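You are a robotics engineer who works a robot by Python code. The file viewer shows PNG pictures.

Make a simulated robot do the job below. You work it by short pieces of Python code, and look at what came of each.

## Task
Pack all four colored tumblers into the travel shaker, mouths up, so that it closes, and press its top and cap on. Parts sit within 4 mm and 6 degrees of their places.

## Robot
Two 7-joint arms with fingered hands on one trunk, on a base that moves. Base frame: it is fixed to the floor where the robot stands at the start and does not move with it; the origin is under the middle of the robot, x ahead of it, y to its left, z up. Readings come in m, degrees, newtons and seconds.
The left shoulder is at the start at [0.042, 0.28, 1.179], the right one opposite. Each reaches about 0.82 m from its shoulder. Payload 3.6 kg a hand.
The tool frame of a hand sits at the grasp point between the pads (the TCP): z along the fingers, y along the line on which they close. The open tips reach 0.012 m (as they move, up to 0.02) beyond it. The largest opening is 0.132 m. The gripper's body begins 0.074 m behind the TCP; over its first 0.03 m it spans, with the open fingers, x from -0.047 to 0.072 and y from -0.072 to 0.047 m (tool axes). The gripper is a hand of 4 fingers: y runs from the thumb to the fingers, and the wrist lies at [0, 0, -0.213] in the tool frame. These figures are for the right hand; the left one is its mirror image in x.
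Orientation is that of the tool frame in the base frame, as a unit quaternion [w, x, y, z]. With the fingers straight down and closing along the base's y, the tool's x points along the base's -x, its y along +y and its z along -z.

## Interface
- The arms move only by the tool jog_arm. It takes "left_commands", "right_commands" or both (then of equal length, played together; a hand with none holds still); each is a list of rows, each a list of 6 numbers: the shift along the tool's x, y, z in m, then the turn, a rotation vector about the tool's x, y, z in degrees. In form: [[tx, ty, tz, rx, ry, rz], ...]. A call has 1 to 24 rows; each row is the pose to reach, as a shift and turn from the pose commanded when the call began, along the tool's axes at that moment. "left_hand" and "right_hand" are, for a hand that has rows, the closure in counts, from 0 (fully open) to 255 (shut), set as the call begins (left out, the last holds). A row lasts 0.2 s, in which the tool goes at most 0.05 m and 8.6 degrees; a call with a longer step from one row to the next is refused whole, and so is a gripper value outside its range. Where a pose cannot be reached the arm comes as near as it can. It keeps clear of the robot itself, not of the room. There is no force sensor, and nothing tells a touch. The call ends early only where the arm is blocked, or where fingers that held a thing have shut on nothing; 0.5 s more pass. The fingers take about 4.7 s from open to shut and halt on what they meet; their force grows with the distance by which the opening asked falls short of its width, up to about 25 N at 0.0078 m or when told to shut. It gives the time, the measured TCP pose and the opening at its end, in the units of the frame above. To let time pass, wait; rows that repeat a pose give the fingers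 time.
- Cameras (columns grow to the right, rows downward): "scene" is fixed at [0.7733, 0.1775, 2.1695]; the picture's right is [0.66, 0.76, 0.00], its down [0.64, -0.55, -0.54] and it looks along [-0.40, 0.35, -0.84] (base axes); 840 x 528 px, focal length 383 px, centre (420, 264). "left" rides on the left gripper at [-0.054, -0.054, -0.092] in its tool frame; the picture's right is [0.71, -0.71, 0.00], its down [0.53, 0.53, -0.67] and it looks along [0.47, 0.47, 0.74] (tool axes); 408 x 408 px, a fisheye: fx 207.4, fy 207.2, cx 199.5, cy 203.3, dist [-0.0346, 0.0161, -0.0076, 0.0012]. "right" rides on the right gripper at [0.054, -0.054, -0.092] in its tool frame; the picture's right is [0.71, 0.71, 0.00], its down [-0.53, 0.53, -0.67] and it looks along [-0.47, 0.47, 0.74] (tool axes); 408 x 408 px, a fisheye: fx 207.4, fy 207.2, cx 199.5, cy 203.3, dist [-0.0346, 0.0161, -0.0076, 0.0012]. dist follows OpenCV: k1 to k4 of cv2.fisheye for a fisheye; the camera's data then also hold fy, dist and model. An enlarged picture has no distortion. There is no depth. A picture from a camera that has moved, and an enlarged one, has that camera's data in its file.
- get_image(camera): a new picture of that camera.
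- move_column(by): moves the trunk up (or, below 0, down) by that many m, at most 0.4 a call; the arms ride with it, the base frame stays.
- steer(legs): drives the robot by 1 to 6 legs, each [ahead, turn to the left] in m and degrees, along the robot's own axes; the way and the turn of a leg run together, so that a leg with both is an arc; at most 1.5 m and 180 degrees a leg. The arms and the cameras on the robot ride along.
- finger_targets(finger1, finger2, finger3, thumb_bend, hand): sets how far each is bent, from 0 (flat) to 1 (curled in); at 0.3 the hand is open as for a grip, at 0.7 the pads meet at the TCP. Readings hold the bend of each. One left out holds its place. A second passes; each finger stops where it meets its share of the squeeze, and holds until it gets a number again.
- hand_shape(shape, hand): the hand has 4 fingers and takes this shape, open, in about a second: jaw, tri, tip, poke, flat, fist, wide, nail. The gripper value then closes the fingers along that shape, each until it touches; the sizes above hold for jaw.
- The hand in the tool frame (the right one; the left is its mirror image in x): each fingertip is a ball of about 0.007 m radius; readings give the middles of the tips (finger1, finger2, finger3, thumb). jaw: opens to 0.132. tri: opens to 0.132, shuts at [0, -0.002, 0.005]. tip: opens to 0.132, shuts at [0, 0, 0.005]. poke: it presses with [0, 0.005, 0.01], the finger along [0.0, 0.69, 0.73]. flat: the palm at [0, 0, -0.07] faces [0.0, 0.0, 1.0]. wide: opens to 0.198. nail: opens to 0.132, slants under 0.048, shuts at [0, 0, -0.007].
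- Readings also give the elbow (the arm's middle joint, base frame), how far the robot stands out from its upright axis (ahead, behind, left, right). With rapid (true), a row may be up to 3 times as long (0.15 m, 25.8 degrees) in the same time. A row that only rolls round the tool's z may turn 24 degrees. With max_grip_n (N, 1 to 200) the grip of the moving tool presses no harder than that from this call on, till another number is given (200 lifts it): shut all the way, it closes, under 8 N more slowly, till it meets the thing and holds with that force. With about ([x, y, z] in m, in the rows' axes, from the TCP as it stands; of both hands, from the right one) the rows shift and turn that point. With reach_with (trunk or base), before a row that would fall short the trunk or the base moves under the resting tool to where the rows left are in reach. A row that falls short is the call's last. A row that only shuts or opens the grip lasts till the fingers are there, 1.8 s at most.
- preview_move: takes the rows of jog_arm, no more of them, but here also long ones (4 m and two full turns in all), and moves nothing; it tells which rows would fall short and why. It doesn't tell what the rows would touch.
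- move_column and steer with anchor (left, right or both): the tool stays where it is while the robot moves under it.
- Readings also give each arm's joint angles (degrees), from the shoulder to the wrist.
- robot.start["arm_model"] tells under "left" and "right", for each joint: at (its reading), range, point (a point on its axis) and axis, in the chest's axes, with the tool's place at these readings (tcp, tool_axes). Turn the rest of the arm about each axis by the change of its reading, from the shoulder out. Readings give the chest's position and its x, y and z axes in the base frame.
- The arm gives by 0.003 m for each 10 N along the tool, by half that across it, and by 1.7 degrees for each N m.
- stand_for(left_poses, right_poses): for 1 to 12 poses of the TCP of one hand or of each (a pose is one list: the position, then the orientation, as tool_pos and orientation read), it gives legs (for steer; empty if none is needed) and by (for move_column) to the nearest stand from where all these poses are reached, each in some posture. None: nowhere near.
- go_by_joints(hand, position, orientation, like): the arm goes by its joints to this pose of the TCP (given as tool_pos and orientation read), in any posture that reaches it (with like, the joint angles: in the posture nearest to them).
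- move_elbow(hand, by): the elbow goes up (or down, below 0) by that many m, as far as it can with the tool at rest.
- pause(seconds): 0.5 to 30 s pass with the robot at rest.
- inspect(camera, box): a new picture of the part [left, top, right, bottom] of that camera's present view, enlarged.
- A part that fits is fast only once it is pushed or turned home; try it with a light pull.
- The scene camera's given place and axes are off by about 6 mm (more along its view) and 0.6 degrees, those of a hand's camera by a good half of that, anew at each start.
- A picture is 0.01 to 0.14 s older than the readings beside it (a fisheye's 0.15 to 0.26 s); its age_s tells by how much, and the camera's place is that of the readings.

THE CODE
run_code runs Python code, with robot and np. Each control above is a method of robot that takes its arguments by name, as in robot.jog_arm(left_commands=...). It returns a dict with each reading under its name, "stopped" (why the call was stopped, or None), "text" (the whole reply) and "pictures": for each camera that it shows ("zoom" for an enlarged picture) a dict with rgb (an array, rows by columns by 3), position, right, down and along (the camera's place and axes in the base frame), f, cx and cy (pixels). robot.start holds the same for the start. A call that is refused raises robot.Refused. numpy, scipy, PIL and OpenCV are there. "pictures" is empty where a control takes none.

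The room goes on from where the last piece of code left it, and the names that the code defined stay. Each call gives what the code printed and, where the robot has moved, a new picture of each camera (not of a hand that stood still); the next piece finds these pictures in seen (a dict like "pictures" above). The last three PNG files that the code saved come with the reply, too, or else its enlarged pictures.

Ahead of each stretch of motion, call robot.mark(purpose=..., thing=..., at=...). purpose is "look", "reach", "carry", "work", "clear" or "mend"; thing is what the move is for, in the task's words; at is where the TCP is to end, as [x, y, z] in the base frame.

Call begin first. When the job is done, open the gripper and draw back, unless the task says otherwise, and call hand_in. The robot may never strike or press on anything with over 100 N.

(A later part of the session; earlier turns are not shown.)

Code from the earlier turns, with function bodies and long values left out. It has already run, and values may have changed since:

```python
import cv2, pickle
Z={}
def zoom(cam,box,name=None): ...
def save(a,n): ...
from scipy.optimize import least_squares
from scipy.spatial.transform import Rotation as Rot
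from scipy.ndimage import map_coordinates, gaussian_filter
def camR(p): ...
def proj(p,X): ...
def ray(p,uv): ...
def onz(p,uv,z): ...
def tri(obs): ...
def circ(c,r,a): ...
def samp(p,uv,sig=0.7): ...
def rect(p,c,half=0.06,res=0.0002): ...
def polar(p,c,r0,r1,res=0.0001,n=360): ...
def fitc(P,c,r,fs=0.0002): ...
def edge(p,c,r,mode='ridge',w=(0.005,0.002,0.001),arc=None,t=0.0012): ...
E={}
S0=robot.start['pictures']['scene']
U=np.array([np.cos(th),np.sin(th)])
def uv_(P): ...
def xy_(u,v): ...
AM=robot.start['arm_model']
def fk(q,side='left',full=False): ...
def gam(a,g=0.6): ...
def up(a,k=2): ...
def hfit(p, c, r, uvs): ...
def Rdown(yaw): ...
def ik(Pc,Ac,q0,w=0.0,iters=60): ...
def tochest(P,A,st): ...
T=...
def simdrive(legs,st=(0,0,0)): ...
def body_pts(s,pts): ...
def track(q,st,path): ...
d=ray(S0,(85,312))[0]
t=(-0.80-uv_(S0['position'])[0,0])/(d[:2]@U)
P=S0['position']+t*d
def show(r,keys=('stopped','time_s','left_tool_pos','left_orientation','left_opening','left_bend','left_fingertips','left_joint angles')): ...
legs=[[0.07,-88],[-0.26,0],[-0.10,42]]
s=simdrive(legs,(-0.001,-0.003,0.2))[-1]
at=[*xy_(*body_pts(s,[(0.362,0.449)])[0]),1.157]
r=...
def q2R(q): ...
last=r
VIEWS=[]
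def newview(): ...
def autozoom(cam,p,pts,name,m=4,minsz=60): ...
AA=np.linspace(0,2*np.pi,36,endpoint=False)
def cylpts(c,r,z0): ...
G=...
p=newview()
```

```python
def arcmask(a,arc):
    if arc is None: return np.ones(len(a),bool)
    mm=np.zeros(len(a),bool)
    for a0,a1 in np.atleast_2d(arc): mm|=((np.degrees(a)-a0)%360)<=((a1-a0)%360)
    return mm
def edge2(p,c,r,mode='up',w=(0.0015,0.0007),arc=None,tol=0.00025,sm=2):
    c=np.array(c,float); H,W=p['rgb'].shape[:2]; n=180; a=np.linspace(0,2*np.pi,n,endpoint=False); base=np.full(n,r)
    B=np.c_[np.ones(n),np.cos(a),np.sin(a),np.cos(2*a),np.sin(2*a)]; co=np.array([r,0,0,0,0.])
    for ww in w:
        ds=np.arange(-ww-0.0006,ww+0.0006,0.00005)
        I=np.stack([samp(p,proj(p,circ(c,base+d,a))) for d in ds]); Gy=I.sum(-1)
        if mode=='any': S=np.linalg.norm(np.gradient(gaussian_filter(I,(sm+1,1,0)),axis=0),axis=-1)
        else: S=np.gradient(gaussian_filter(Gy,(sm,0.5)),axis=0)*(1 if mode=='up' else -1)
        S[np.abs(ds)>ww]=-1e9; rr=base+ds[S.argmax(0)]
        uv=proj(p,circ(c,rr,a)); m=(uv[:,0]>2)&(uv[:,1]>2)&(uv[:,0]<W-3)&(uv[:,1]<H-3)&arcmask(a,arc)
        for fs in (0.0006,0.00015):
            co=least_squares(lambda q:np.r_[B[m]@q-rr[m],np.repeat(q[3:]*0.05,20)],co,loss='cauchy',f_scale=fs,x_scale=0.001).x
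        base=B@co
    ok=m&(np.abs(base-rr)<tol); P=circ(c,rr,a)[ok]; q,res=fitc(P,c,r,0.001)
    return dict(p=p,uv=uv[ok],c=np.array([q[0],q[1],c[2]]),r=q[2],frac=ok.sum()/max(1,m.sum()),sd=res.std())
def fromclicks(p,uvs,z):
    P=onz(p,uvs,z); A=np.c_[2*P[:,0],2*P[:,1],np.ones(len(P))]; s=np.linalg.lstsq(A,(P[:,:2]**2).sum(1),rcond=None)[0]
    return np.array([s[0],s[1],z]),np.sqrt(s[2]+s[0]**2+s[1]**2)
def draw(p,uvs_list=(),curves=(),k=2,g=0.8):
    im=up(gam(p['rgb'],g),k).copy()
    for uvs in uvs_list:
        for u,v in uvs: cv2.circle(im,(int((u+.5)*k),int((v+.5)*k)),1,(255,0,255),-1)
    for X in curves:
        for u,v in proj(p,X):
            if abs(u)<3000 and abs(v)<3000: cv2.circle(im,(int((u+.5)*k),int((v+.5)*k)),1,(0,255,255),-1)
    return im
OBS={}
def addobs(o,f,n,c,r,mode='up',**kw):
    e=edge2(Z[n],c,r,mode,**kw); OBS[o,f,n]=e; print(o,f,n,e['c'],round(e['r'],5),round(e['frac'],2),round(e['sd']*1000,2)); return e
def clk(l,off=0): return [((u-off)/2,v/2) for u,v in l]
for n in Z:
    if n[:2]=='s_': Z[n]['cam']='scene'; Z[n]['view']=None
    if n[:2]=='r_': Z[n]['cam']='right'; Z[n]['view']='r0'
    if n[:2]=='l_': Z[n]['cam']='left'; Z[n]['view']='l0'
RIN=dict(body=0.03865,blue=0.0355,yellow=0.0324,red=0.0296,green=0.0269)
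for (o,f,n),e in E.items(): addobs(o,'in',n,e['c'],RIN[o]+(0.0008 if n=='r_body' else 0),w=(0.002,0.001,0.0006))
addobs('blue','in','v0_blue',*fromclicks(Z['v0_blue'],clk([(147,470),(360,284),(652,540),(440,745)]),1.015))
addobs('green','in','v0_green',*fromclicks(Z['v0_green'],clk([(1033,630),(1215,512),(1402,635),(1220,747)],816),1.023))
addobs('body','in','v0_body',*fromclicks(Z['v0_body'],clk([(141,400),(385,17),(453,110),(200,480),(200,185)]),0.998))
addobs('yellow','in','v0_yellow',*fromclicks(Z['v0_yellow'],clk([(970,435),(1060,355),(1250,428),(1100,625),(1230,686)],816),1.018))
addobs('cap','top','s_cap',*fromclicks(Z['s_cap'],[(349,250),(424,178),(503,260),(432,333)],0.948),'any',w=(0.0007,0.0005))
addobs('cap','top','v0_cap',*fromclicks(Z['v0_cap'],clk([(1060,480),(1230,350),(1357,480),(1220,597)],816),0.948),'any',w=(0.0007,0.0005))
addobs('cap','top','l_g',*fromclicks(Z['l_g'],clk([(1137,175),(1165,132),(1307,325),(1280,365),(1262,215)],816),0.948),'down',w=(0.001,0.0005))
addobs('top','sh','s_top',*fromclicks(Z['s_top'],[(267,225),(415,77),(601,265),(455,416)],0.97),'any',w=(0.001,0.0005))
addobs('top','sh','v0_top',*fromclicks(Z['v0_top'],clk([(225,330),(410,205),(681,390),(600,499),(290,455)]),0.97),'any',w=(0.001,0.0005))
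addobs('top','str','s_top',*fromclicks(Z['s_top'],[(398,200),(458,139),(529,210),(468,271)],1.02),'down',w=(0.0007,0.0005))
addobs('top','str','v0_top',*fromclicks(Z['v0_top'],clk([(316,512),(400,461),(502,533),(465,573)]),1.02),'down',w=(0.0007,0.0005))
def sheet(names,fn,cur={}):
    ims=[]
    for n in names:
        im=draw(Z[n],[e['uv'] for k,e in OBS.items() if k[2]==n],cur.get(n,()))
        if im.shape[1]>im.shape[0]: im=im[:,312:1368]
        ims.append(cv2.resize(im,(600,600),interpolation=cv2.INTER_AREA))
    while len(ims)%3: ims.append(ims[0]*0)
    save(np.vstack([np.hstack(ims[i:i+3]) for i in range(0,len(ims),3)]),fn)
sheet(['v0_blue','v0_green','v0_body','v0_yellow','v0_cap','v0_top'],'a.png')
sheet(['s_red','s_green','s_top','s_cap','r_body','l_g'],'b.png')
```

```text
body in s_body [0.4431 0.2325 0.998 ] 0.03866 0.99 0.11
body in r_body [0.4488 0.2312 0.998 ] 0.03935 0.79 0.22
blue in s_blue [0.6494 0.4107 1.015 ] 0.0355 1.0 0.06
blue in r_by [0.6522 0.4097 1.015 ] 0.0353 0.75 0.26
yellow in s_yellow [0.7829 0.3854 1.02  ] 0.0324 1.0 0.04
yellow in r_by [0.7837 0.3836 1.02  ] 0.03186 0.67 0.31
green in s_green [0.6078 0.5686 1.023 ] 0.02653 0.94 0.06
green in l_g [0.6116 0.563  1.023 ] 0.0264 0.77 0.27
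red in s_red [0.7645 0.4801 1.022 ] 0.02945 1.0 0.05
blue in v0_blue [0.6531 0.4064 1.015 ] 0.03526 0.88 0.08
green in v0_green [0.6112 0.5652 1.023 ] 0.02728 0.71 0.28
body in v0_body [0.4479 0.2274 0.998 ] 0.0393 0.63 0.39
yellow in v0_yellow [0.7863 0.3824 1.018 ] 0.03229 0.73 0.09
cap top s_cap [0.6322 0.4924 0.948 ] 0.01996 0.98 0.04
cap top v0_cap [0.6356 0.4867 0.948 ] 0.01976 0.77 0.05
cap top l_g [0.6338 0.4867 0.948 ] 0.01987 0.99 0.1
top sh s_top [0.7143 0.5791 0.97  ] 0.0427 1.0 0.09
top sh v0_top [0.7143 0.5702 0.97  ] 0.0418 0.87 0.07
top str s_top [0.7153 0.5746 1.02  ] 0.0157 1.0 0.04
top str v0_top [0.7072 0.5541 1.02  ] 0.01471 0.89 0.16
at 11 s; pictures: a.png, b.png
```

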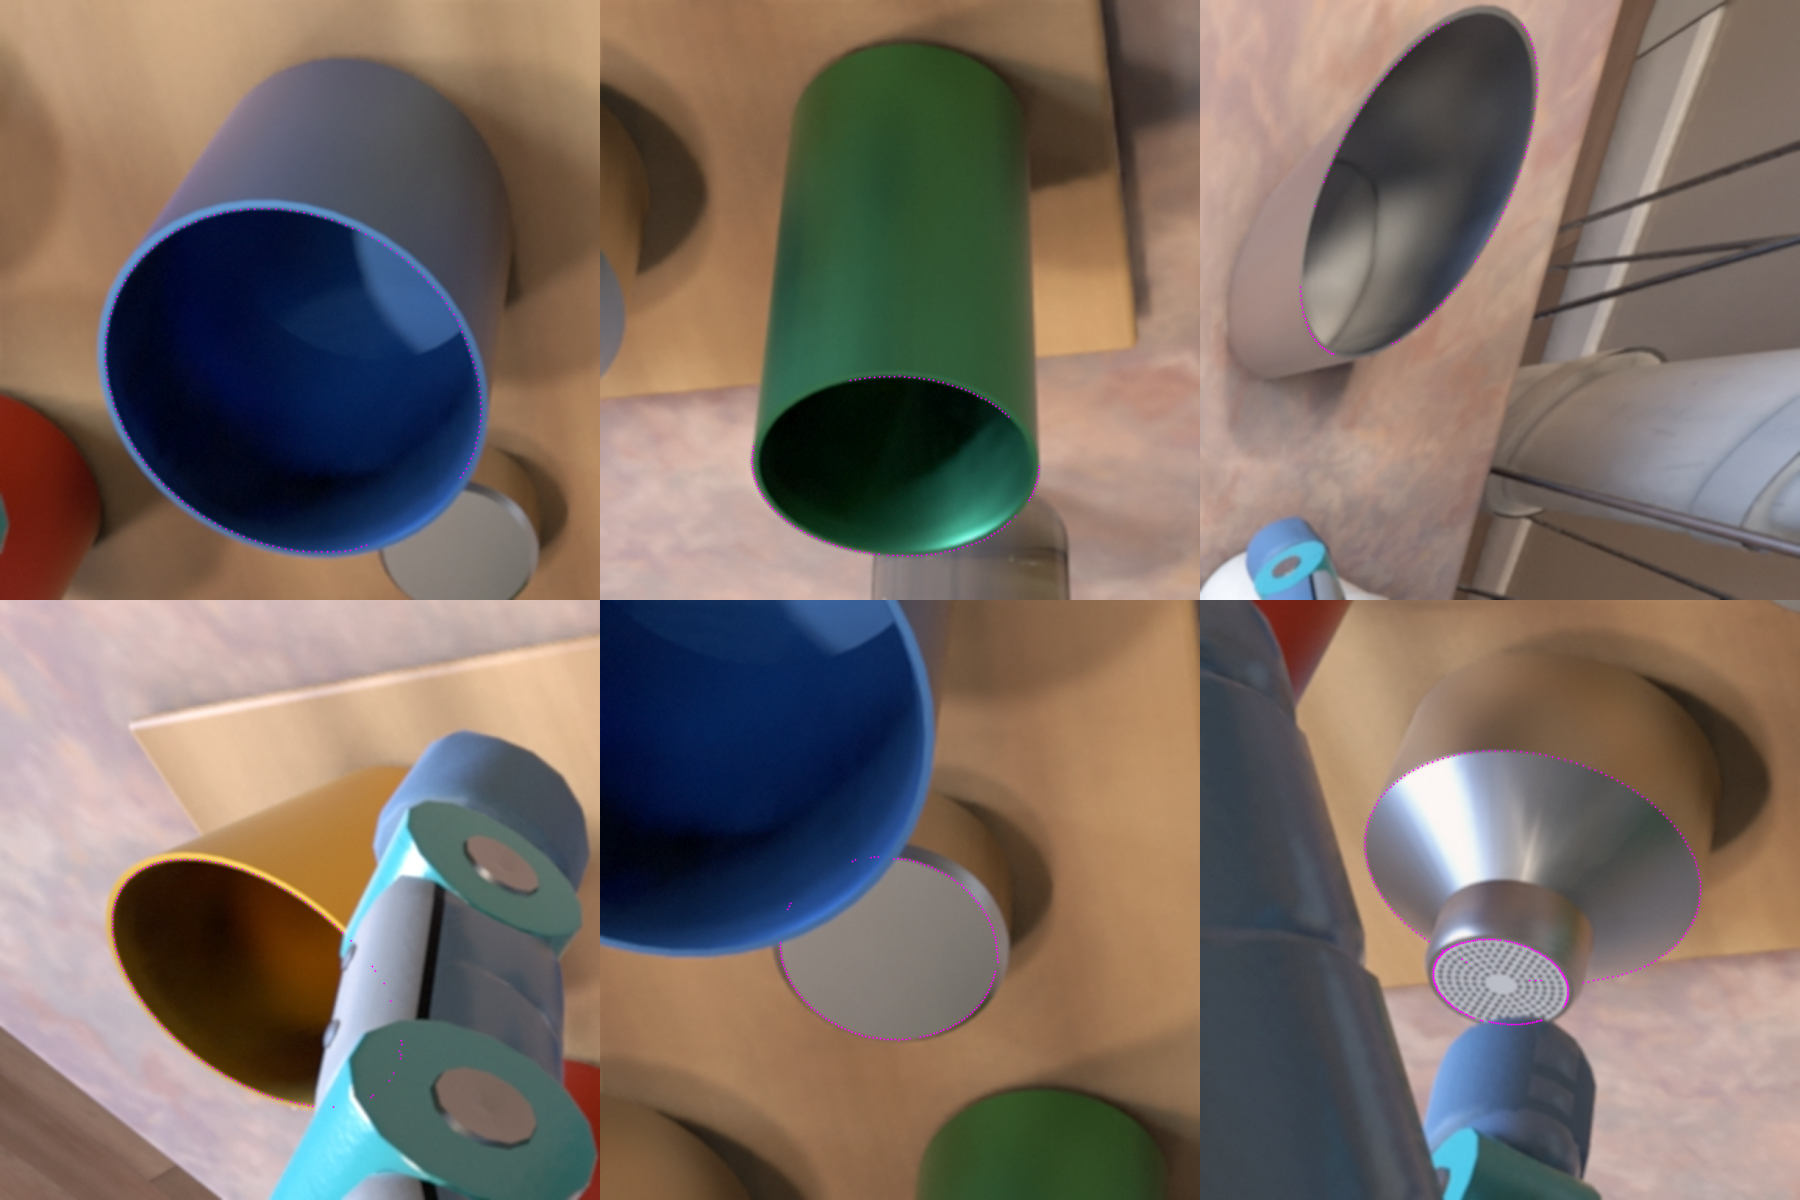

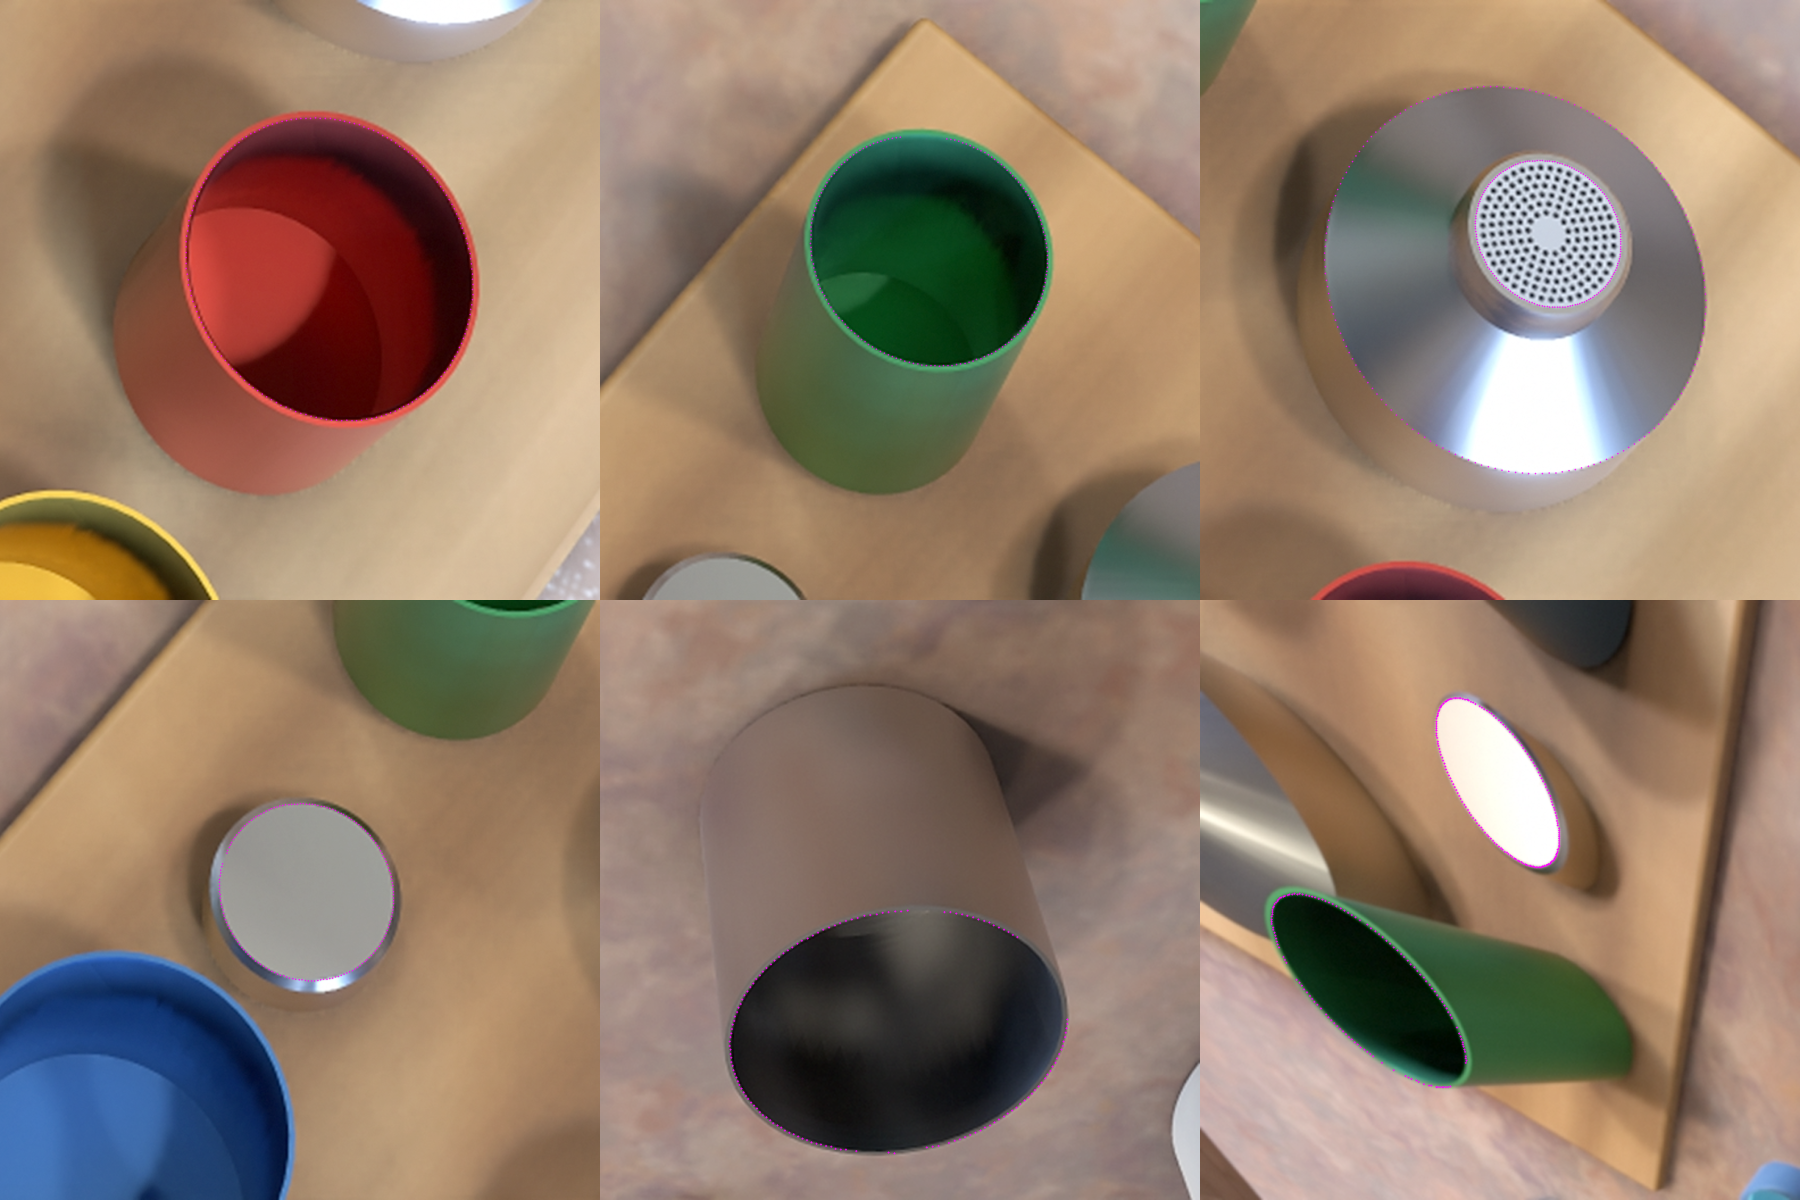

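```python
def neararc(p,c,h=65):
    a=np.degrees(np.arctan2(*(p['position'][:2]-c[:2])[::-1])); return [a-h,a+h]
def addbot(o,n,uvs,r,z,f='bot',h=60):
    p=Z[n]; P=onz(p,uvs,z); c0=G[o][0]
    s=least_squares(lambda q:np.r_[np.hypot(P[:,0]-q[0],P[:,1]-q[1])-r,0.02*(q-c0[:2])],c0[:2]); c=np.r_[s.x,z]
    return addobs(o,f,n,c,r,'any',w=(0.001,0.0006),arc=neararc(p,c,h))
addbot('blue','v0_blue',clk([(470,80),(360,108),(590,122),(665,212)]),0.0367,0.922)
addbot('green','v0_green',clk([(1235,59),(1130,87),(1340,88)],816),0.0278,0.922)
addbot('body','r_body',[(180,57),(125,68),(235,71),(92,93)],0.04,0.908)
addbot('blue','r_by',[(290,58),(245,70),(330,68)],0.0367,0.922)
addbot('yellow','r_by',[(112,133),(80,141),(150,142)],0.0337,0.922)
addbot('blue','s_blue',[(410,464),(330,440),(490,437)],0.0367,0.922)
addbot('yellow','s_yellow',[(390,458),(244,290),(290,405)],0.0337,0.922)
addbot('red','s_red',[(390,436),(256,295),(295,390)],0.0307,0.922)
addbot('green','s_green',[(400,435),(294,330),(470,407)],0.0278,0.922)
PAR={}
for o in G: PAR['xy',o]=G[o][0][:2].copy()
for (o,f,n),e in OBS.items(): PAR.setdefault(('f',o,f),np.array([e['c'][2],e['r']]))
for k in ('scene','left','right'): PAR['cam',k]=np.zeros(6)
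PAR['pre',]=np.zeros(3); PAR['t',]=np.array([0.0013])
def fixcam(p,par=None):
    par=par or PAR; R=camR(p); d=par['cam',p['cam']]
    pos=p['position']+d[:3]@R; R2=Rot.from_rotvec(d[3:]).as_matrix().T@R
    v=p.get('view')
    if p['cam']!='scene':
        if ('view',v) in par:
            w=par['view',v]; pos=pos+w[:3]; R2=R2@Rot.from_rotvec(w[3:]).as_matrix().T
        if v in ('r0','l0'):
            w=par['pre',]; Q=Rot.from_rotvec([0,0,w[2]]).as_matrix(); pos=Q@pos+[w[0],w[1],0]; R2=R2@Q.T
    q=dict(p); q.update(position=pos,right=R2[0],down=R2[1],along=R2[2]); return q
EXTRA=[]
def obsres(par,k):
    o,f,n=k; e=OBS[k]; p=fixcam(Z[n],par); z,r=par['f',o,f]; P=onz(p,e['uv'][::3],z); d=np.hypot(*(P[:,:2]-par['xy',o]).T)-r
    if f=='in': d=np.where(np.abs(d)<np.abs(d-par['t',][0]),d,d-par['t',][0])
    return d
def bundle(verbose=True):
    for (o,f,n) in OBS:
        if Z[n]['cam']!='scene': PAR.setdefault(('view',Z[n]['view']),np.zeros(6))
    keys=list(PAR); idx=np.cumsum([0]+[len(PAR[k]) for k in keys]); un=lambda x:{k:x[idx[i]:idx[i+1]] for i,k in enumerate(keys)}
    def fun(x):
        par=un(x); R=[]
        for k in OBS:
            d=obsres(par,k)/0.00025; R.append(0.6*np.sign(d)*np.sqrt(np.log1p(d*d)))
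        R.append(par['cam','scene']/np.r_[.005,.005,.01,[np.radians(.5)]*3])
        for k in ('left','right'): R.append(par['cam',k]/np.r_[.0025,.0025,.004,[np.radians(.3)]*3])
        for k in keys:
            if k[0]=='view': R.append(par[k]/np.r_[[.0015 if k[1] in('l0','r0') else .0005]*3,[np.radians(.08)]*3])
        R.append(par['pre',]/[.004,.004,.005]); R.append((par['t',]-0.0013)/0.0002)
        zb=[par['f',o,'bot'][0] for o in ('blue','yellow','red','green')]; R.append((zb-np.mean(zb))/0.0001)
        dr=[par['f',o,'bot'][1]-par['f',o,'in'][1] for o in ('blue','yellow','red','green')]; R.append((dr-np.mean(dr))/0.0001)
        R.append([(par['f','body','bot'][1]-par['f','body','in'][1]-0.0013)/0.0005])
        for g in EXTRA: R.append(np.atleast_1d(g(par)))
        return np.concatenate(R)
    s=least_squares(fun,np.concatenate([PAR[k] for k in keys]),x_scale=0.001,max_nfev=40)
    PAR.update(un(s.x)); sd=un(np.sqrt(np.diag(np.linalg.pinv(s.jac.T@s.jac))))
    if verbose:
        print('cost',s.cost)
        for k in keys: print(k,PAR[k],'+-',np.round(sd[k]*1000,1))
        print({k:round(float(np.median(np.abs(obsres(PAR,k))))*1000,2) for k in OBS})
# coarse start: plain least squares on circle centres and radii
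def coarse():
    for (o,f,n) in OBS:
        if Z[n]['cam']!='scene': PAR.setdefault(('view',Z[n]['view']),np.zeros(6))
    keys=[k for k in PAR if k[0] not in('view','t')]; idx=np.cumsum([0]+[len(PAR[k]) for k in keys]); x0=np.concatenate([PAR[k] for k in keys])
    un=lambda x:{**PAR,**{k:x[idx[i]:idx[i+1]] for i,k in enumerate(keys)}}
    def fun(x):
        par=un(x); R=[]
        for (o,f,n),e in OBS.items():
            z,r=par['f',o,f]; P=onz(fixcam(Z[n],par),e['uv'][::6],z); R.append((np.hypot(*(P[:,:2]-par['xy',o]).T)-r)/0.001)
        return np.concatenate(R+[(x-x0)/0.006])
    PAR.update(un(least_squares(fun,x0,x_scale=0.001).x))
import time; t0=time.time(); coarse(); bundle(); print(time.time()-t0)
```

```text
blue bot v0_blue [0.6539 0.4078 0.922 ] 0.037 0.95 0.05
green bot v0_green [0.6113 0.5627 0.922 ] 0.02577 0.68 0.1
body bot r_body [0.4503 0.231  0.908 ] 0.04156 0.72 0.14
blue bot r_by [0.6536 0.4106 0.922 ] 0.0353 0.55 0.35
yellow bot r_by [0.7918 0.3912 0.922 ] 0.03447 0.87 0.1
blue bot s_blue [0.6482 0.4114 0.922 ] 0.03684 1.0 0.02
yellow bot s_yellow [0.7821 0.3864 0.922 ] 0.03373 1.0 0.03
red bot s_red [0.7637 0.4814 0.922 ] 0.03081 1.0 0.02
green bot s_green [0.6066 0.5695 0.922 ] 0.02779 1.0 0.03
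cost 61.78310428208322
('xy', 'body') [0.4507 0.2292] +- [1.9 2.1]
('xy', 'blue') [0.6541 0.4079] +- [2.4 2.6]
('xy', 'yellow') [0.7872 0.3839] +- [3.  2.6]
('xy', 'red') [0.7684 0.4781] +- [3. 3.]
('xy', 'green') [0.6122 0.5641] +- [2.5 3.3]
('xy', 'cap') [0.637  0.4897] +- [2.5 3. ]
('xy', 'top') [0.7181 0.5782] +- [2.9 3.4]
('f', 'body', 'in') [1.0014 0.0384] +- [3.2 0.3]
('f', 'blue', 'in') [1.0162 0.0353] +- [3.2 0.3]
('f', 'yellow', 'in') [1.0196 0.0323] +- [3.2 0.2]
('f', 'green', 'in') [1.0269 0.0263] +- [3.2 0.2]
('f', 'red', 'in') [1.0229 0.0294] +- [3.3 0.2]
('f', 'cap', 'top') [0.9476 0.0199] +- [3.6 0.1]
('f', 'top', 'sh') [0.9657 0.0428] +- [3.5 0.3]
('f', 'top', 'str') [1.0025 0.0159] +- [3.3 0.1]
('f', 'blue', 'bot') [0.9279 0.0365] +- [3.7 0.3]
('f', 'green', 'bot') [0.928  0.0274] +- [3.7 0.2]
('f', 'body', 'bot') [0.9131 0.0397] +- [3.8 0.5]
('f', 'yellow', 'bot') [0.928  0.0335] +- [3.7 0.3]
('f', 'red', 'bot') [0.9279 0.0305] +- [3.7 0.3]
('cam', 'scene') [-0.0043 -0.0016  0.0031 -0.007   0.0023 -0.0075] +- [2.7 2.7 6.4 1.1 2.1 3.1]
('cam', 'left') [-0.0005  0.001  -0.0002 -0.0035 -0.0015 -0.0016] +- [2.1 1.9 2.7 1.5 2.6 2.8]
('cam', 'right') [-0.0005  0.0004  0.0033 -0.0018  0.      0.003 ] +- [2.1 2.2 2.7 2.  2.8 3. ]
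('pre',) [ 0.0003  0.0022 -0.0033] +- [2.  2.5 2.8]
('t',) [0.0011] +- [0.1]
('view', 'r0') [ 0.0004  0.0002 -0.0003  0.0002  0.     -0.0002] +- [1.4 1.4 1.4 1.4 1.4 1.4]
('view', 'l0') [-0.0004  0.0001  0.0014  0.0002 -0.     -0.0003] +- [1.4 1.4 0.7 1.3 1.3 1.4]
('view', 0) [ 0.     -0.     -0.0001  0.0001 -0.      0.0003] +- [0.5 0.5 0.5 1.3 1.3 1.4]
{('body', 'in', 's_body'): 0.07, ('body', 'in', 'r_body'): 0.05, ('blue', 'in', 's_blue'): 0.05, ('blue', 'in', 'r_by'): 0.09, ('yellow', 'in', 's_yellow'): 0.04, ('yellow', 'in', 'r_by'): 0.21, ('green', 'in', 's_green'): 0.07, ('green', 'in', 'l_g'): 0.15, ('red', 'in', 's_red'): 0.04, ('blue', 'in', 'v0_blue'): 0.06, ('green', 'in', 'v0_green'): 0.15, ('body', 'in', 'v0_body'): 0.13, ('yellow', 'in', 'v0_yellow'): 0.04, ('cap', 'top', 's_cap'): 0.04, ('cap', 'top', 'v0_cap'): 0.05, ('cap', 'top', 'l_g'): 0.14, ('top', 'sh', 's_top'): 0.05, ('top', 'sh', 'v0_top'): 0.04, ('top', 'str', 's_top'): 0.04, ('top', 'str', 'v0_top'): 0.14, ('blue', 'bot', 'v0_blue'): 0.06, ('green', 'bot', 'v0_green'): 1.06, ('body', 'bot', 'r_body'): 0.06, ('blue', 'bot', 'r_by'): 1.86, ('yellow', 'bot', 'r_by'): 0.1, ('blue', 'bot', 's_blue'): 0.06, ('yellow', 'bot', 's_yellow'): 0.04, ('red', 'bot', 's_red'): 0.02, ('green', 'bot', 's_green'): 0.12}
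3.4289817810058594
at 11 s; pictures: none, as the robot has not moved
```

```python
for k in [('green','bot','v0_green'),('blue','bot','r_by')]: OBS.pop(k)
CP=np.array(last['left_tool_pos']); CA=q2R(last['left_orientation']); LOG=[]
def smooth(pts,rad=0.04):
    pts=[np.array(p,float) for p in pts]; out=[pts[0]]
    for i in range(1,len(pts)-1):
        a,b,c=pts[i-1:i+2]; la,lc=np.linalg.norm(a-b),np.linalg.norm(c-b); rr=rad[i-1] if np.ndim(rad) else rad
        ra,rc=(rr if np.ndim(rr) else (rr,rr))
        p0=b+(a-b)/la*min(ra,la*(1 if i==1 else .5)); p2=b+(c-b)/lc*min(rc,lc*(1 if i==len(pts)-2 else .5))
        out+=[(1-t)**2*p0+2*t*(1-t)*b+t*t*p2 for t in np.linspace(0,1,15)]
    return np.array(out+[pts[-1]])
def plan(pts,A=None,v=0.04,rad=0.04,n=None,ramp=2.5,turn=(0,1)):
    C=smooth([CP]+list(pts),rad); s=np.r_[0,np.cumsum(np.linalg.norm(np.diff(C,axis=0),axis=1))]; L=s[-1]
    A=CA if A is None else A; rv=Rot.from_matrix(CA.T@A).as_rotvec()
    N=n or 1
    while True:
        i=np.arange(N)+0.5; w=np.minimum(1,np.minimum(i,N-i)/ramp); f=np.cumsum(w)/w.sum()
        if n or (w.max()/w.sum()*L<=v and w.max()/w.sum()*np.degrees(np.linalg.norm(rv))/(turn[1]-turn[0])<7): break
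        N+=1
    P=np.c_[[np.interp(f*L,s,C[:,k]) for k in range(3)]].T; g=np.clip((f-turn[0])/(turn[1]-turn[0]),0,1)
    rows=[[float(x) for x in np.r_[CA.T@(p-CP),np.degrees(rv)*t]] for p,t in zip(P,g)]
    return rows,P,A
def go(pts,A=None,hand=None,force=None,hold=0,quiet=False,**kw):
    global CP,CA,last
    rows,P,A=plan(pts,A,**kw); rows+=[rows[-1]]*hold; assert len(rows)<=24,len(rows)
    a={}
    if hand is not None: a['left_hand']=int(hand)
    if force is not None: a['max_grip_n']=force
    r=robot.jog_arm(left_commands=rows,**a); last=r; CP=P[-1].copy(); CA=A; LOG.append((CP,CA,r)); rep(r); return r
def rep(r):
    A=q2R(r['left_orientation'])
    print('stopped',r['stopped'],'t',r['time_s'],'pos',r['left_tool_pos'],'err mm',np.round((r['left_tool_pos']-CP)*1000,1),'rot err',np.round(Rot.from_matrix(A@CA.T).as_rotvec(degrees=True),2),'open',r['left_opening'])
    print('  tips',r['left_fingertips'],'q',r['left_joint angles'],'chest',r['chest position'])
def cnt(o): return int(round(255*(1-o/0.132)))
def mark(p,t,at): robot.mark(purpose=p,thing=t,at=[float(a) for a in at])
YAW=-46
b=PAR['xy','blue']
mark('reach','blue tumbler',[*b,1.02])
r=go([[*b,1.10],[*b,1.05]],Rdown(YAW),hand=cnt(0.095),v=0.03)
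print(r['text'])
```

```text
stopped None t 13.8 pos [0.6548, 0.408, 1.05] err mm [0.7 0.1 0. ] rot err [0.15 0.06 0.1 ] open 0.0951
  tips [[-0.0542, 0.001, 0.0062], [0.0006, 0.0539, 0.0068], [0.0539, -0.0003, 0.0062], [-0.0008, -0.0535, 0.0062]] q [24.2, 86.4, -37.2, 99.7, -94.3, 76.4, -71.2] chest [0.017, 0.3128, 1.3496]
time_s: 13.8
left_tool_pos: [0.6548, 0.408, 1.05]
left_orientation: [-0.001, 0.39, 0.921, 0.001]
left_opening: 0.0951
left_shape: jaw
left_bend: [0.41, 0.41, 0.41, 0.42]
left_fingertips: [[-0.0542, 0.001, 0.0062], [0.0006, 0.0539, 0.0068], [0.0539, -0.0003, 0.0062], [-0.0008, -0.0535, 0.0062]]
left_joint angles: [24.2, 86.4, -37.2, 99.7, -94.3, 76.4, -71.2]
left_elbow: [0.5079, 0.6493, 1.336]
right_tool_pos: [0.2796, 0.0764, 1.3947]
right_orientation: [-0.001, 0.391, 0.92, 0.0]
right_opening: 0.1317
right_shape: jaw
right_bend: [0.3, 0.3, 0.3, 0.3]
right_fingertips: [[0.0724, 0.0001, 0.0051], [0.0005, 0.0725, 0.0047], [-0.0725, -0.0012, 0.0049], [-0.0006, -0.0728, 0.005]]
right_joint angles: [107.3, 19.7, -48.8, 81.7, 105.3, -115.3, 1.6]
right_elbow: [0.0774, -0.0901, 1.4763]
left joints allow a turn about the tool's z of: [100.0, -240.0]
trunk travel left (down, up): [-0.626, 0.049]
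robot x, y, heading: [0.0176, 0.3146, -45.8]
stands out: [0.455, 0.25, 0.645, 0.344]
chest position: [0.017, 0.3128, 1.3496]
chest axes: [[0.6946, -0.7194, -0.0015], [0.7194, 0.6946, -0.0001], [0.0011, -0.0011, 1.0]]
at 14 s; pictures: scene, left
```

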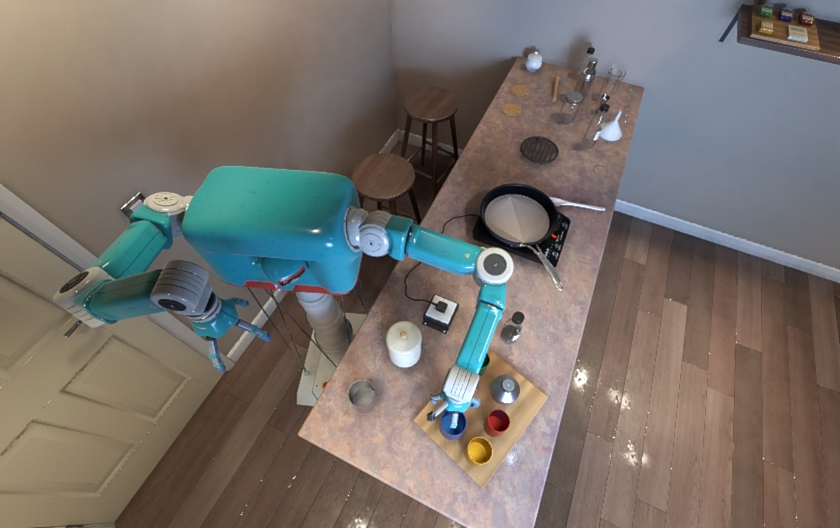

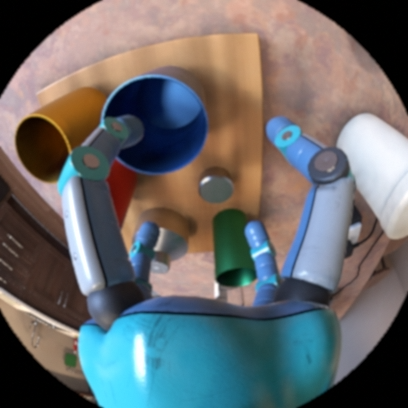

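```python
p=newview()
z=zoom('scene',[410,360,530,475],'s1_all')
zoom('left',[95,55,220,185],'v1_blue'); Z['v1_blue'].update(cam='left',view=1)
zoom('scene',[453-35,425-22,453+35,425+22],'s1_blue'); Z['s1_blue'].update(cam='scene',view=None)
save(z['rgb'],'a.png'); save(np.hstack([up(p['rgb']),up(Z['v1_blue']['rgb'])]),'b.png'); save(Z['s1_blue']['rgb'],'c.png')
```

```text
view 1 cam in tool [-0.0536 -0.0529 -0.0904]
at 14 s; pictures: a.png, b.png, c.png
```

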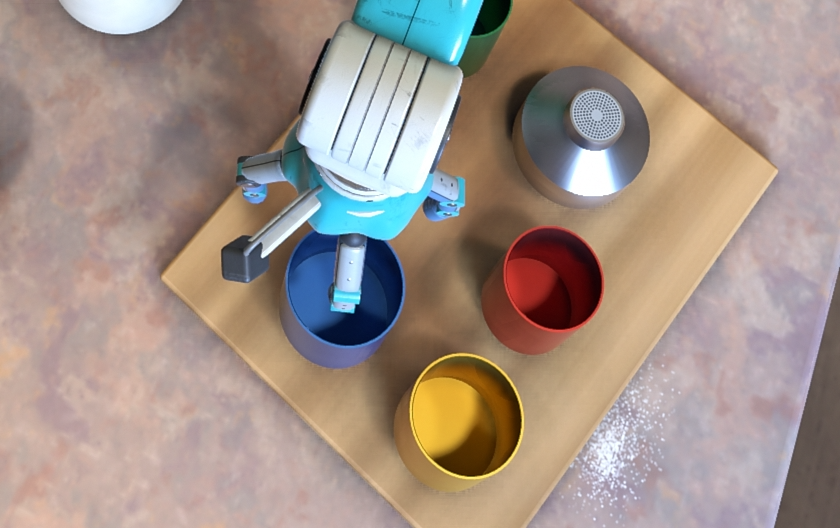

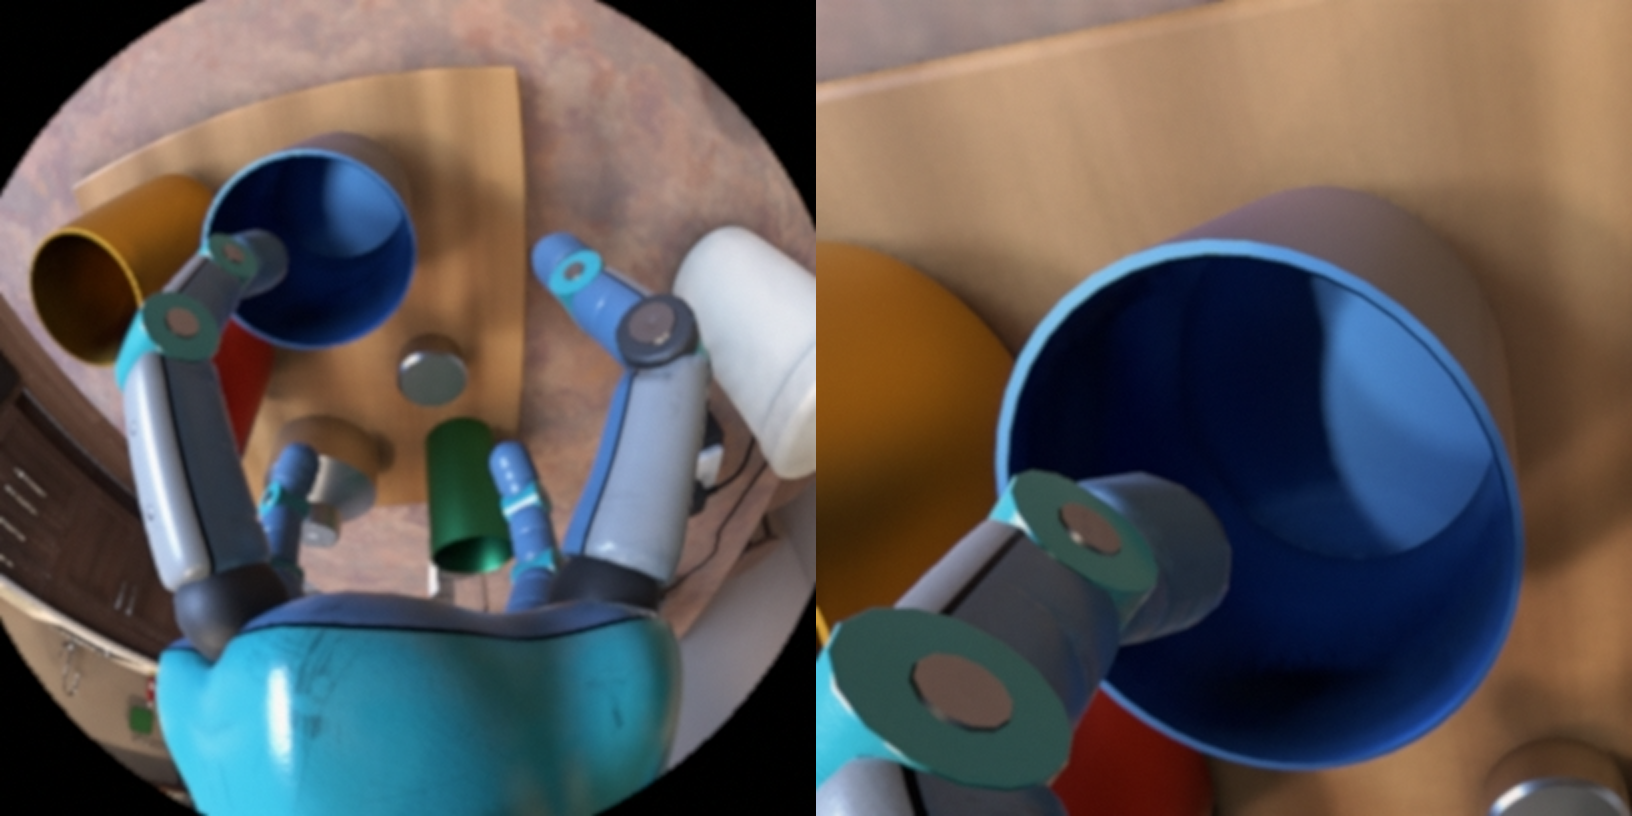

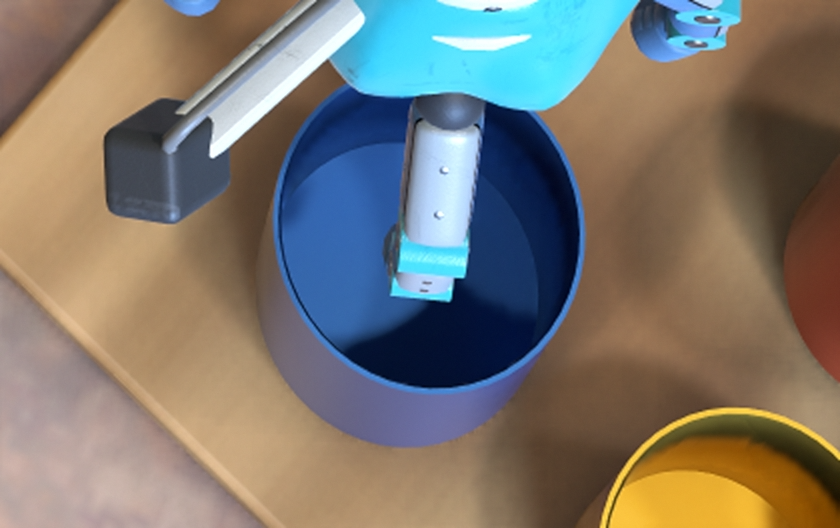

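```python
def meas(n,o,f='in',c=None,mode='up',w=(0.002,0.001,0.0006),add=None,clicks=None,z=None,**kw):
    pf=fixcam(Z[n]); z0,r=PAR['f',o,f]; z=z or z0
    if clicks is not None: c,r=fromclicks(pf,clicks,z); w=w[1:]
    c=np.r_[PAR['xy',o],z] if c is None else c
    e=edge2(pf,c,r,mode,w=w,**kw); print(n,o,f,e['c'],round(e['r'],5),'d',np.round((e['c'][:2]-PAR['xy',o])*1000,1),round(e['frac'],2),round(e['sd']*1000,2))
    if add: OBS[add,f,n]=e
    return e
e1=meas('v1_blue','blue',clicks=clk([(1010,450),(1210,255),(1513,550),(1300,761),(1120,693)],816),add='blue2')
e2=meas('s1_blue','blue',clicks=[(279,230),(435,388),(579,240),(320,110),(540,120)],add='blue2')
PAR['xy','blue2']=e1['c'][:2].copy(); PAR['f','blue2','in']=PAR['f','blue','in'].copy()
EXTRA.append(lambda par:(par['f','blue2','in']-par['f','blue','in'])/0.00005)
def rimpts(o,f='in',m=0.004): return circ([*PAR['xy',o],PAR['f',o,f][0]],PAR['f',o,f][1]+m,AA)
for o,f in (('yellow','in'),('cap','top'),('green','in')): autozoom('left',p,rimpts(o,f),'v1_'+o)
meas('v1_yellow','yellow',add='yellow'); meas('v1_cap','cap','top',mode='any',w=(0.001,0.0005),add='cap'); meas('v1_green','green',add='green')
SC=dict(S0); SC['cam']='scene'
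for o,f,m in (('yellow','in','up'),('red','in','up'),('top','sh','any'),('body','in','up')):
    autozoom('scene',fixcam(SC),rimpts(o,f),'s1_'+o); meas('s1_'+o,o,f,mode=m)
sheet(['v1_blue','s1_blue','v1_yellow','v1_cap','v1_green'],'a.png')
bundle()
print(CA.T@(p['position']-CP))
```

```text
v1_blue blue in [0.6862 0.3805 1.0162] 0.03472 d [ 32.1 -27.3] 0.76 0.25
s1_blue blue in [0.6871 0.3801 1.0162] 0.03536 d [ 33.  -27.8] 0.87 0.06
v1_yellow yellow in [0.7852 0.3843 1.0196] 0.03174 d [-2.   0.4] 0.86 0.19
v1_cap cap top [0.6368 0.4896 0.9476] 0.01972 d [-0.2 -0. ] 0.94 0.06
v1_green green in [0.6126 0.5611 1.0269] 0.0265 d [ 0.4 -3. ] 0.7 0.16
s1_yellow yellow in [0.7872 0.3839 1.0196] 0.03237 d [-0. -0.] 1.0 0.04
s1_red red in [0.7684 0.478  1.0229] 0.02938 d [-0. -0.] 1.0 0.06
s1_top top sh [0.7181 0.5781 0.9657] 0.04276 d [-0.  -0.1] 1.0 0.05
s1_body body in [0.4507 0.2291 1.0014] 0.03834 d [-0. -0.] 1.0 0.08
cost 63.83286249950518
('xy', 'body') [0.45  0.229] +- [1.9 2.1]
('xy', 'blue') [0.6545 0.4096] +- [2.1 2.3]
('xy', 'yellow') [0.7887 0.3858] +- [2.3 2.4]
('xy', 'red') [0.7695 0.4807] +- [2.4 2.5]
('xy', 'green') [0.6118 0.567 ] +- [2.3 2.6]
('xy', 'cap') [0.637  0.4921] +- [2.2 2.5]
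('xy', 'top') [0.7185 0.5814] +- [2.5 2.7]
('f', 'body', 'in') [0.9986 0.0387] +- [2.7 0.2]
('f', 'blue', 'in') [1.0136 0.0356] +- [2.7 0.2]
('f', 'yellow', 'in') [1.0172 0.0326] +- [2.7 0.1]
('f', 'green', 'in') [1.0241 0.0265] +- [2.7 0.1]
('f', 'red', 'in') [1.0202 0.0296] +- [2.8 0.1]
('f', 'cap', 'top') [0.9444 0.0201] +- [2.8 0.1]
('f', 'top', 'sh') [0.9626 0.0431] +- [2.8 0.2]
('f', 'top', 'str') [0.9997 0.0161] +- [2.7 0.1]
('f', 'blue', 'bot') [0.925  0.0369] +- [2.9 0.2]
('f', 'green', 'bot') [0.9251 0.0277] +- [2.9 0.2]
('f', 'body', 'bot') [0.9095 0.0399] +- [3.1 0.4]
('f', 'yellow', 'bot') [0.925  0.0338] +- [2.9 0.2]
('f', 'red', 'bot') [0.9251 0.0309] +- [2.9 0.2]
('cam', 'scene') [-0.003  -0.0039 -0.0029 -0.0069  0.001  -0.0098] +- [2.5 2.4 4.4 1.  2.  2.8]
('cam', 'left') [-0.0013  0.0014  0.0002 -0.0021  0.0008 -0.003 ] +- [2.  1.9 2.6 1.3 2.4 2.6]
('cam', 'right') [-0.0009 -0.001   0.0029 -0.0027 -0.0009  0.002 ] +- [2.1 2.1 2.6 2.  2.7 2.9]
('pre',) [-0.0005  0.0007 -0.0008] +- [2.  2.4 2.6]
('t',) [0.0009] +- [0.1]
('view', 'r0') [ 0.0002 -0.0002 -0.0005  0.0002 -0.0001 -0.0001] +- [1.4 1.4 1.4 1.4 1.4 1.4]
('view', 'l0') [-0.0003  0.0003  0.0009  0.0004  0.0001 -0.0001] +- [1.4 1.4 0.7 1.3 1.3 1.4]
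('view', 0) [-0.0003  0.0004 -0.0005  0.0001  0.0002  0.0005] +- [0.4 0.4 0.4 1.  1.  1. ]
('xy', 'blue2') [0.6878 0.3818] +- [2.1 2.3]
('f', 'blue2', 'in') [1.0136 0.0356] +- [2.7 0.2]
('view', 1) [ 0.0003 -0.0004  0.0004 -0.0004 -0.     -0.0002] +- [0.4 0.4 0.4 1.1 1.1 1. ]
{('body', 'in', 's_body'): 0.06, ('body', 'in', 'r_body'): 0.04, ('blue', 'in', 's_blue'): 0.05, ('blue', 'in', 'r_by'): 0.11, ('yellow', 'in', 's_yellow'): 0.07, ('yellow', 'in', 'r_by'): 0.14, ('green', 'in', 's_green'): 0.08, ('green', 'in', 'l_g'): 0.1, ('red', 'in', 's_red'): 0.04, ('blue', 'in', 'v0_blue'): 0.06, ('green', 'in', 'v0_green'): 0.24, ('body', 'in', 'v0_body'): 0.06, ('yellow', 'in', 'v0_yellow'): 0.04, ('cap', 'top', 's_cap'): 0.03, ('cap', 'top', 'v0_cap'): 0.06, ('cap', 'top', 'l_g'): 0.15, ('top', 'sh', 's_top'): 0.05, ('top', 'sh', 'v0_top'): 0.05, ('top', 'str', 's_top'): 0.04, ('top', 'str', 'v0_top'): 0.13, ('blue', 'bot', 'v0_blue'): 0.08, ('body', 'bot', 'r_body'): 0.1, ('yellow', 'bot', 'r_by'): 0.06, ('blue', 'bot', 's_blue'): 0.04, ('yellow', 'bot', 's_yellow'): 0.02, ('red', 'bot', 's_red'): 0.02, ('green', 'bot', 's_green'): 0.05, ('blue2', 'in', 'v1_blue'): 0.13, ('blue2', 'in', 's1_blue'): 0.05, ('yellow', 'in', 'v1_yellow'): 0.04, ('cap', 'top', 'v1_cap'): 0.05, ('green', 'in', 'v1_green'): 0.15}
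[-0.0543 -0.0523 -0.0902]
at 14 s; pictures: a.png
```

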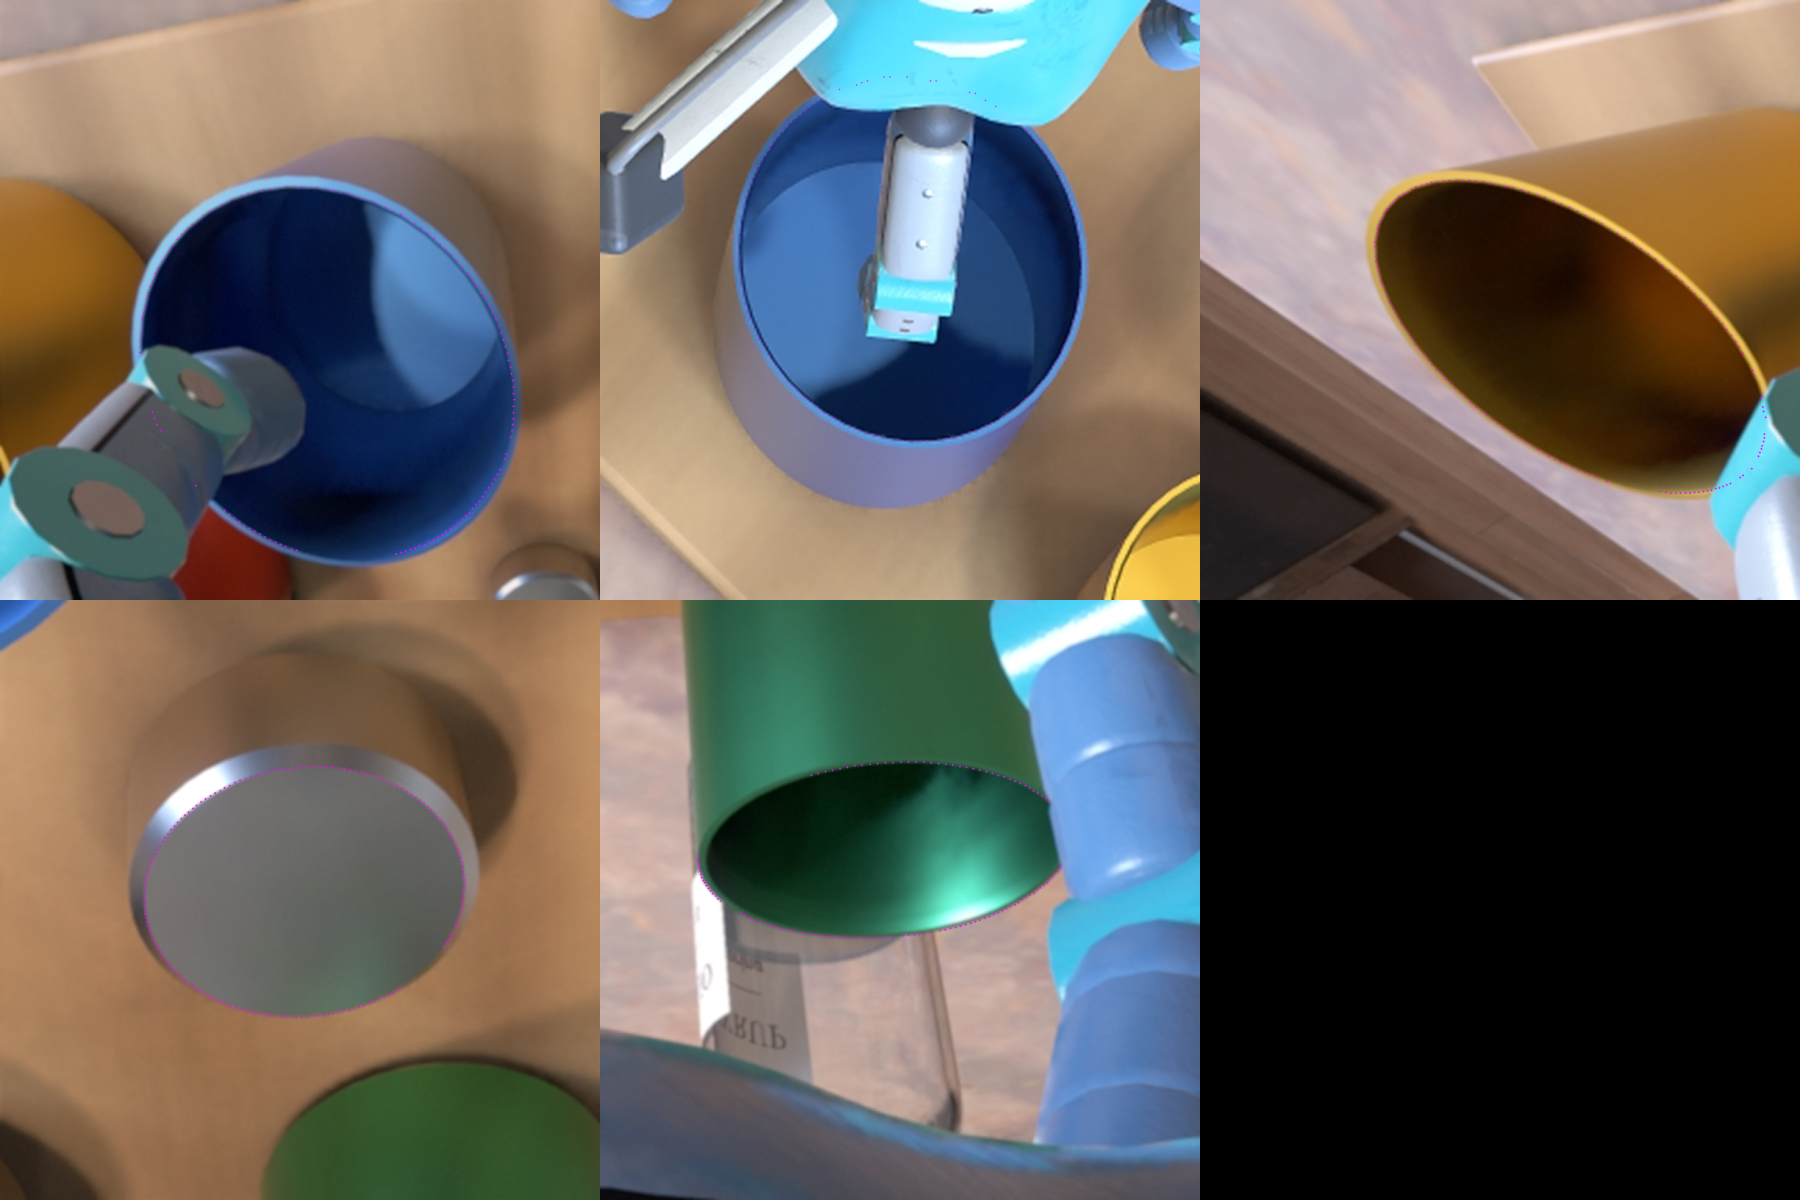

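```python
b=PAR['xy','blue2']
mark('reach','blue tumbler',[*b,1.012])
r=go([[*b,1.048],[*b,1.012]],v=0.018,rad=[(0.02,0.012)])
p=newview(); print(CA.T@(p['position']-CP))
autozoom('left',p,rimpts('blue2',m=0.03),'v2_all'); autozoom('left',p,rimpts('blue2'),'v2_blue')
meas('v2_blue','blue2',add='blue2')
def ballpts(p,c,r=0.007):
    d=c-p['position']; d/=np.linalg.norm(d); a=np.cross(d,[0,0,1.]); a/=np.linalg.norm(a); b=np.cross(d,a)
    return c+r*(np.outer(np.cos(AA),a)+np.outer(np.sin(AA),b))
def tipsw(r=None):
    r=r or last; return np.array(r['left_tool_pos'])+np.array(r['left_fingertips'])@q2R(r['left_orientation']).T
pf=fixcam(Z['v2_all'])
save(np.hstack([draw(pf,curves=[ballpts(pf,t) for t in tipsw()]),draw(Z['v2_blue'],[OBS['blue2','in','v2_blue']['uv']])]),'a.png')
```

```text
stopped None t 15.7 pos [0.6857, 0.3815, 1.0138] err mm [-2.1 -0.3  1.8] rot err [0.15 0.06 0.1 ] open 0.0951
  tips [[-0.0542, 0.001, 0.0062], [0.0006, 0.0539, 0.0068], [0.0539, -0.0003, 0.0062], [-0.0008, -0.0535, 0.0062]] q [30.0, 76.3, -41.0, 87.1, -99.5, 77.7, -75.8] chest [0.0169, 0.3129, 1.3496]
view 2 cam in tool [-0.0543 -0.0515 -0.0886]
[-0.0533 -0.0532 -0.0902]
v2_blue blue2 in [0.6871 0.3819 1.0136] 0.03594 d [-0.7  0.1] 0.77 0.17
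at 16 s; pictures: scene, left, a.png
```

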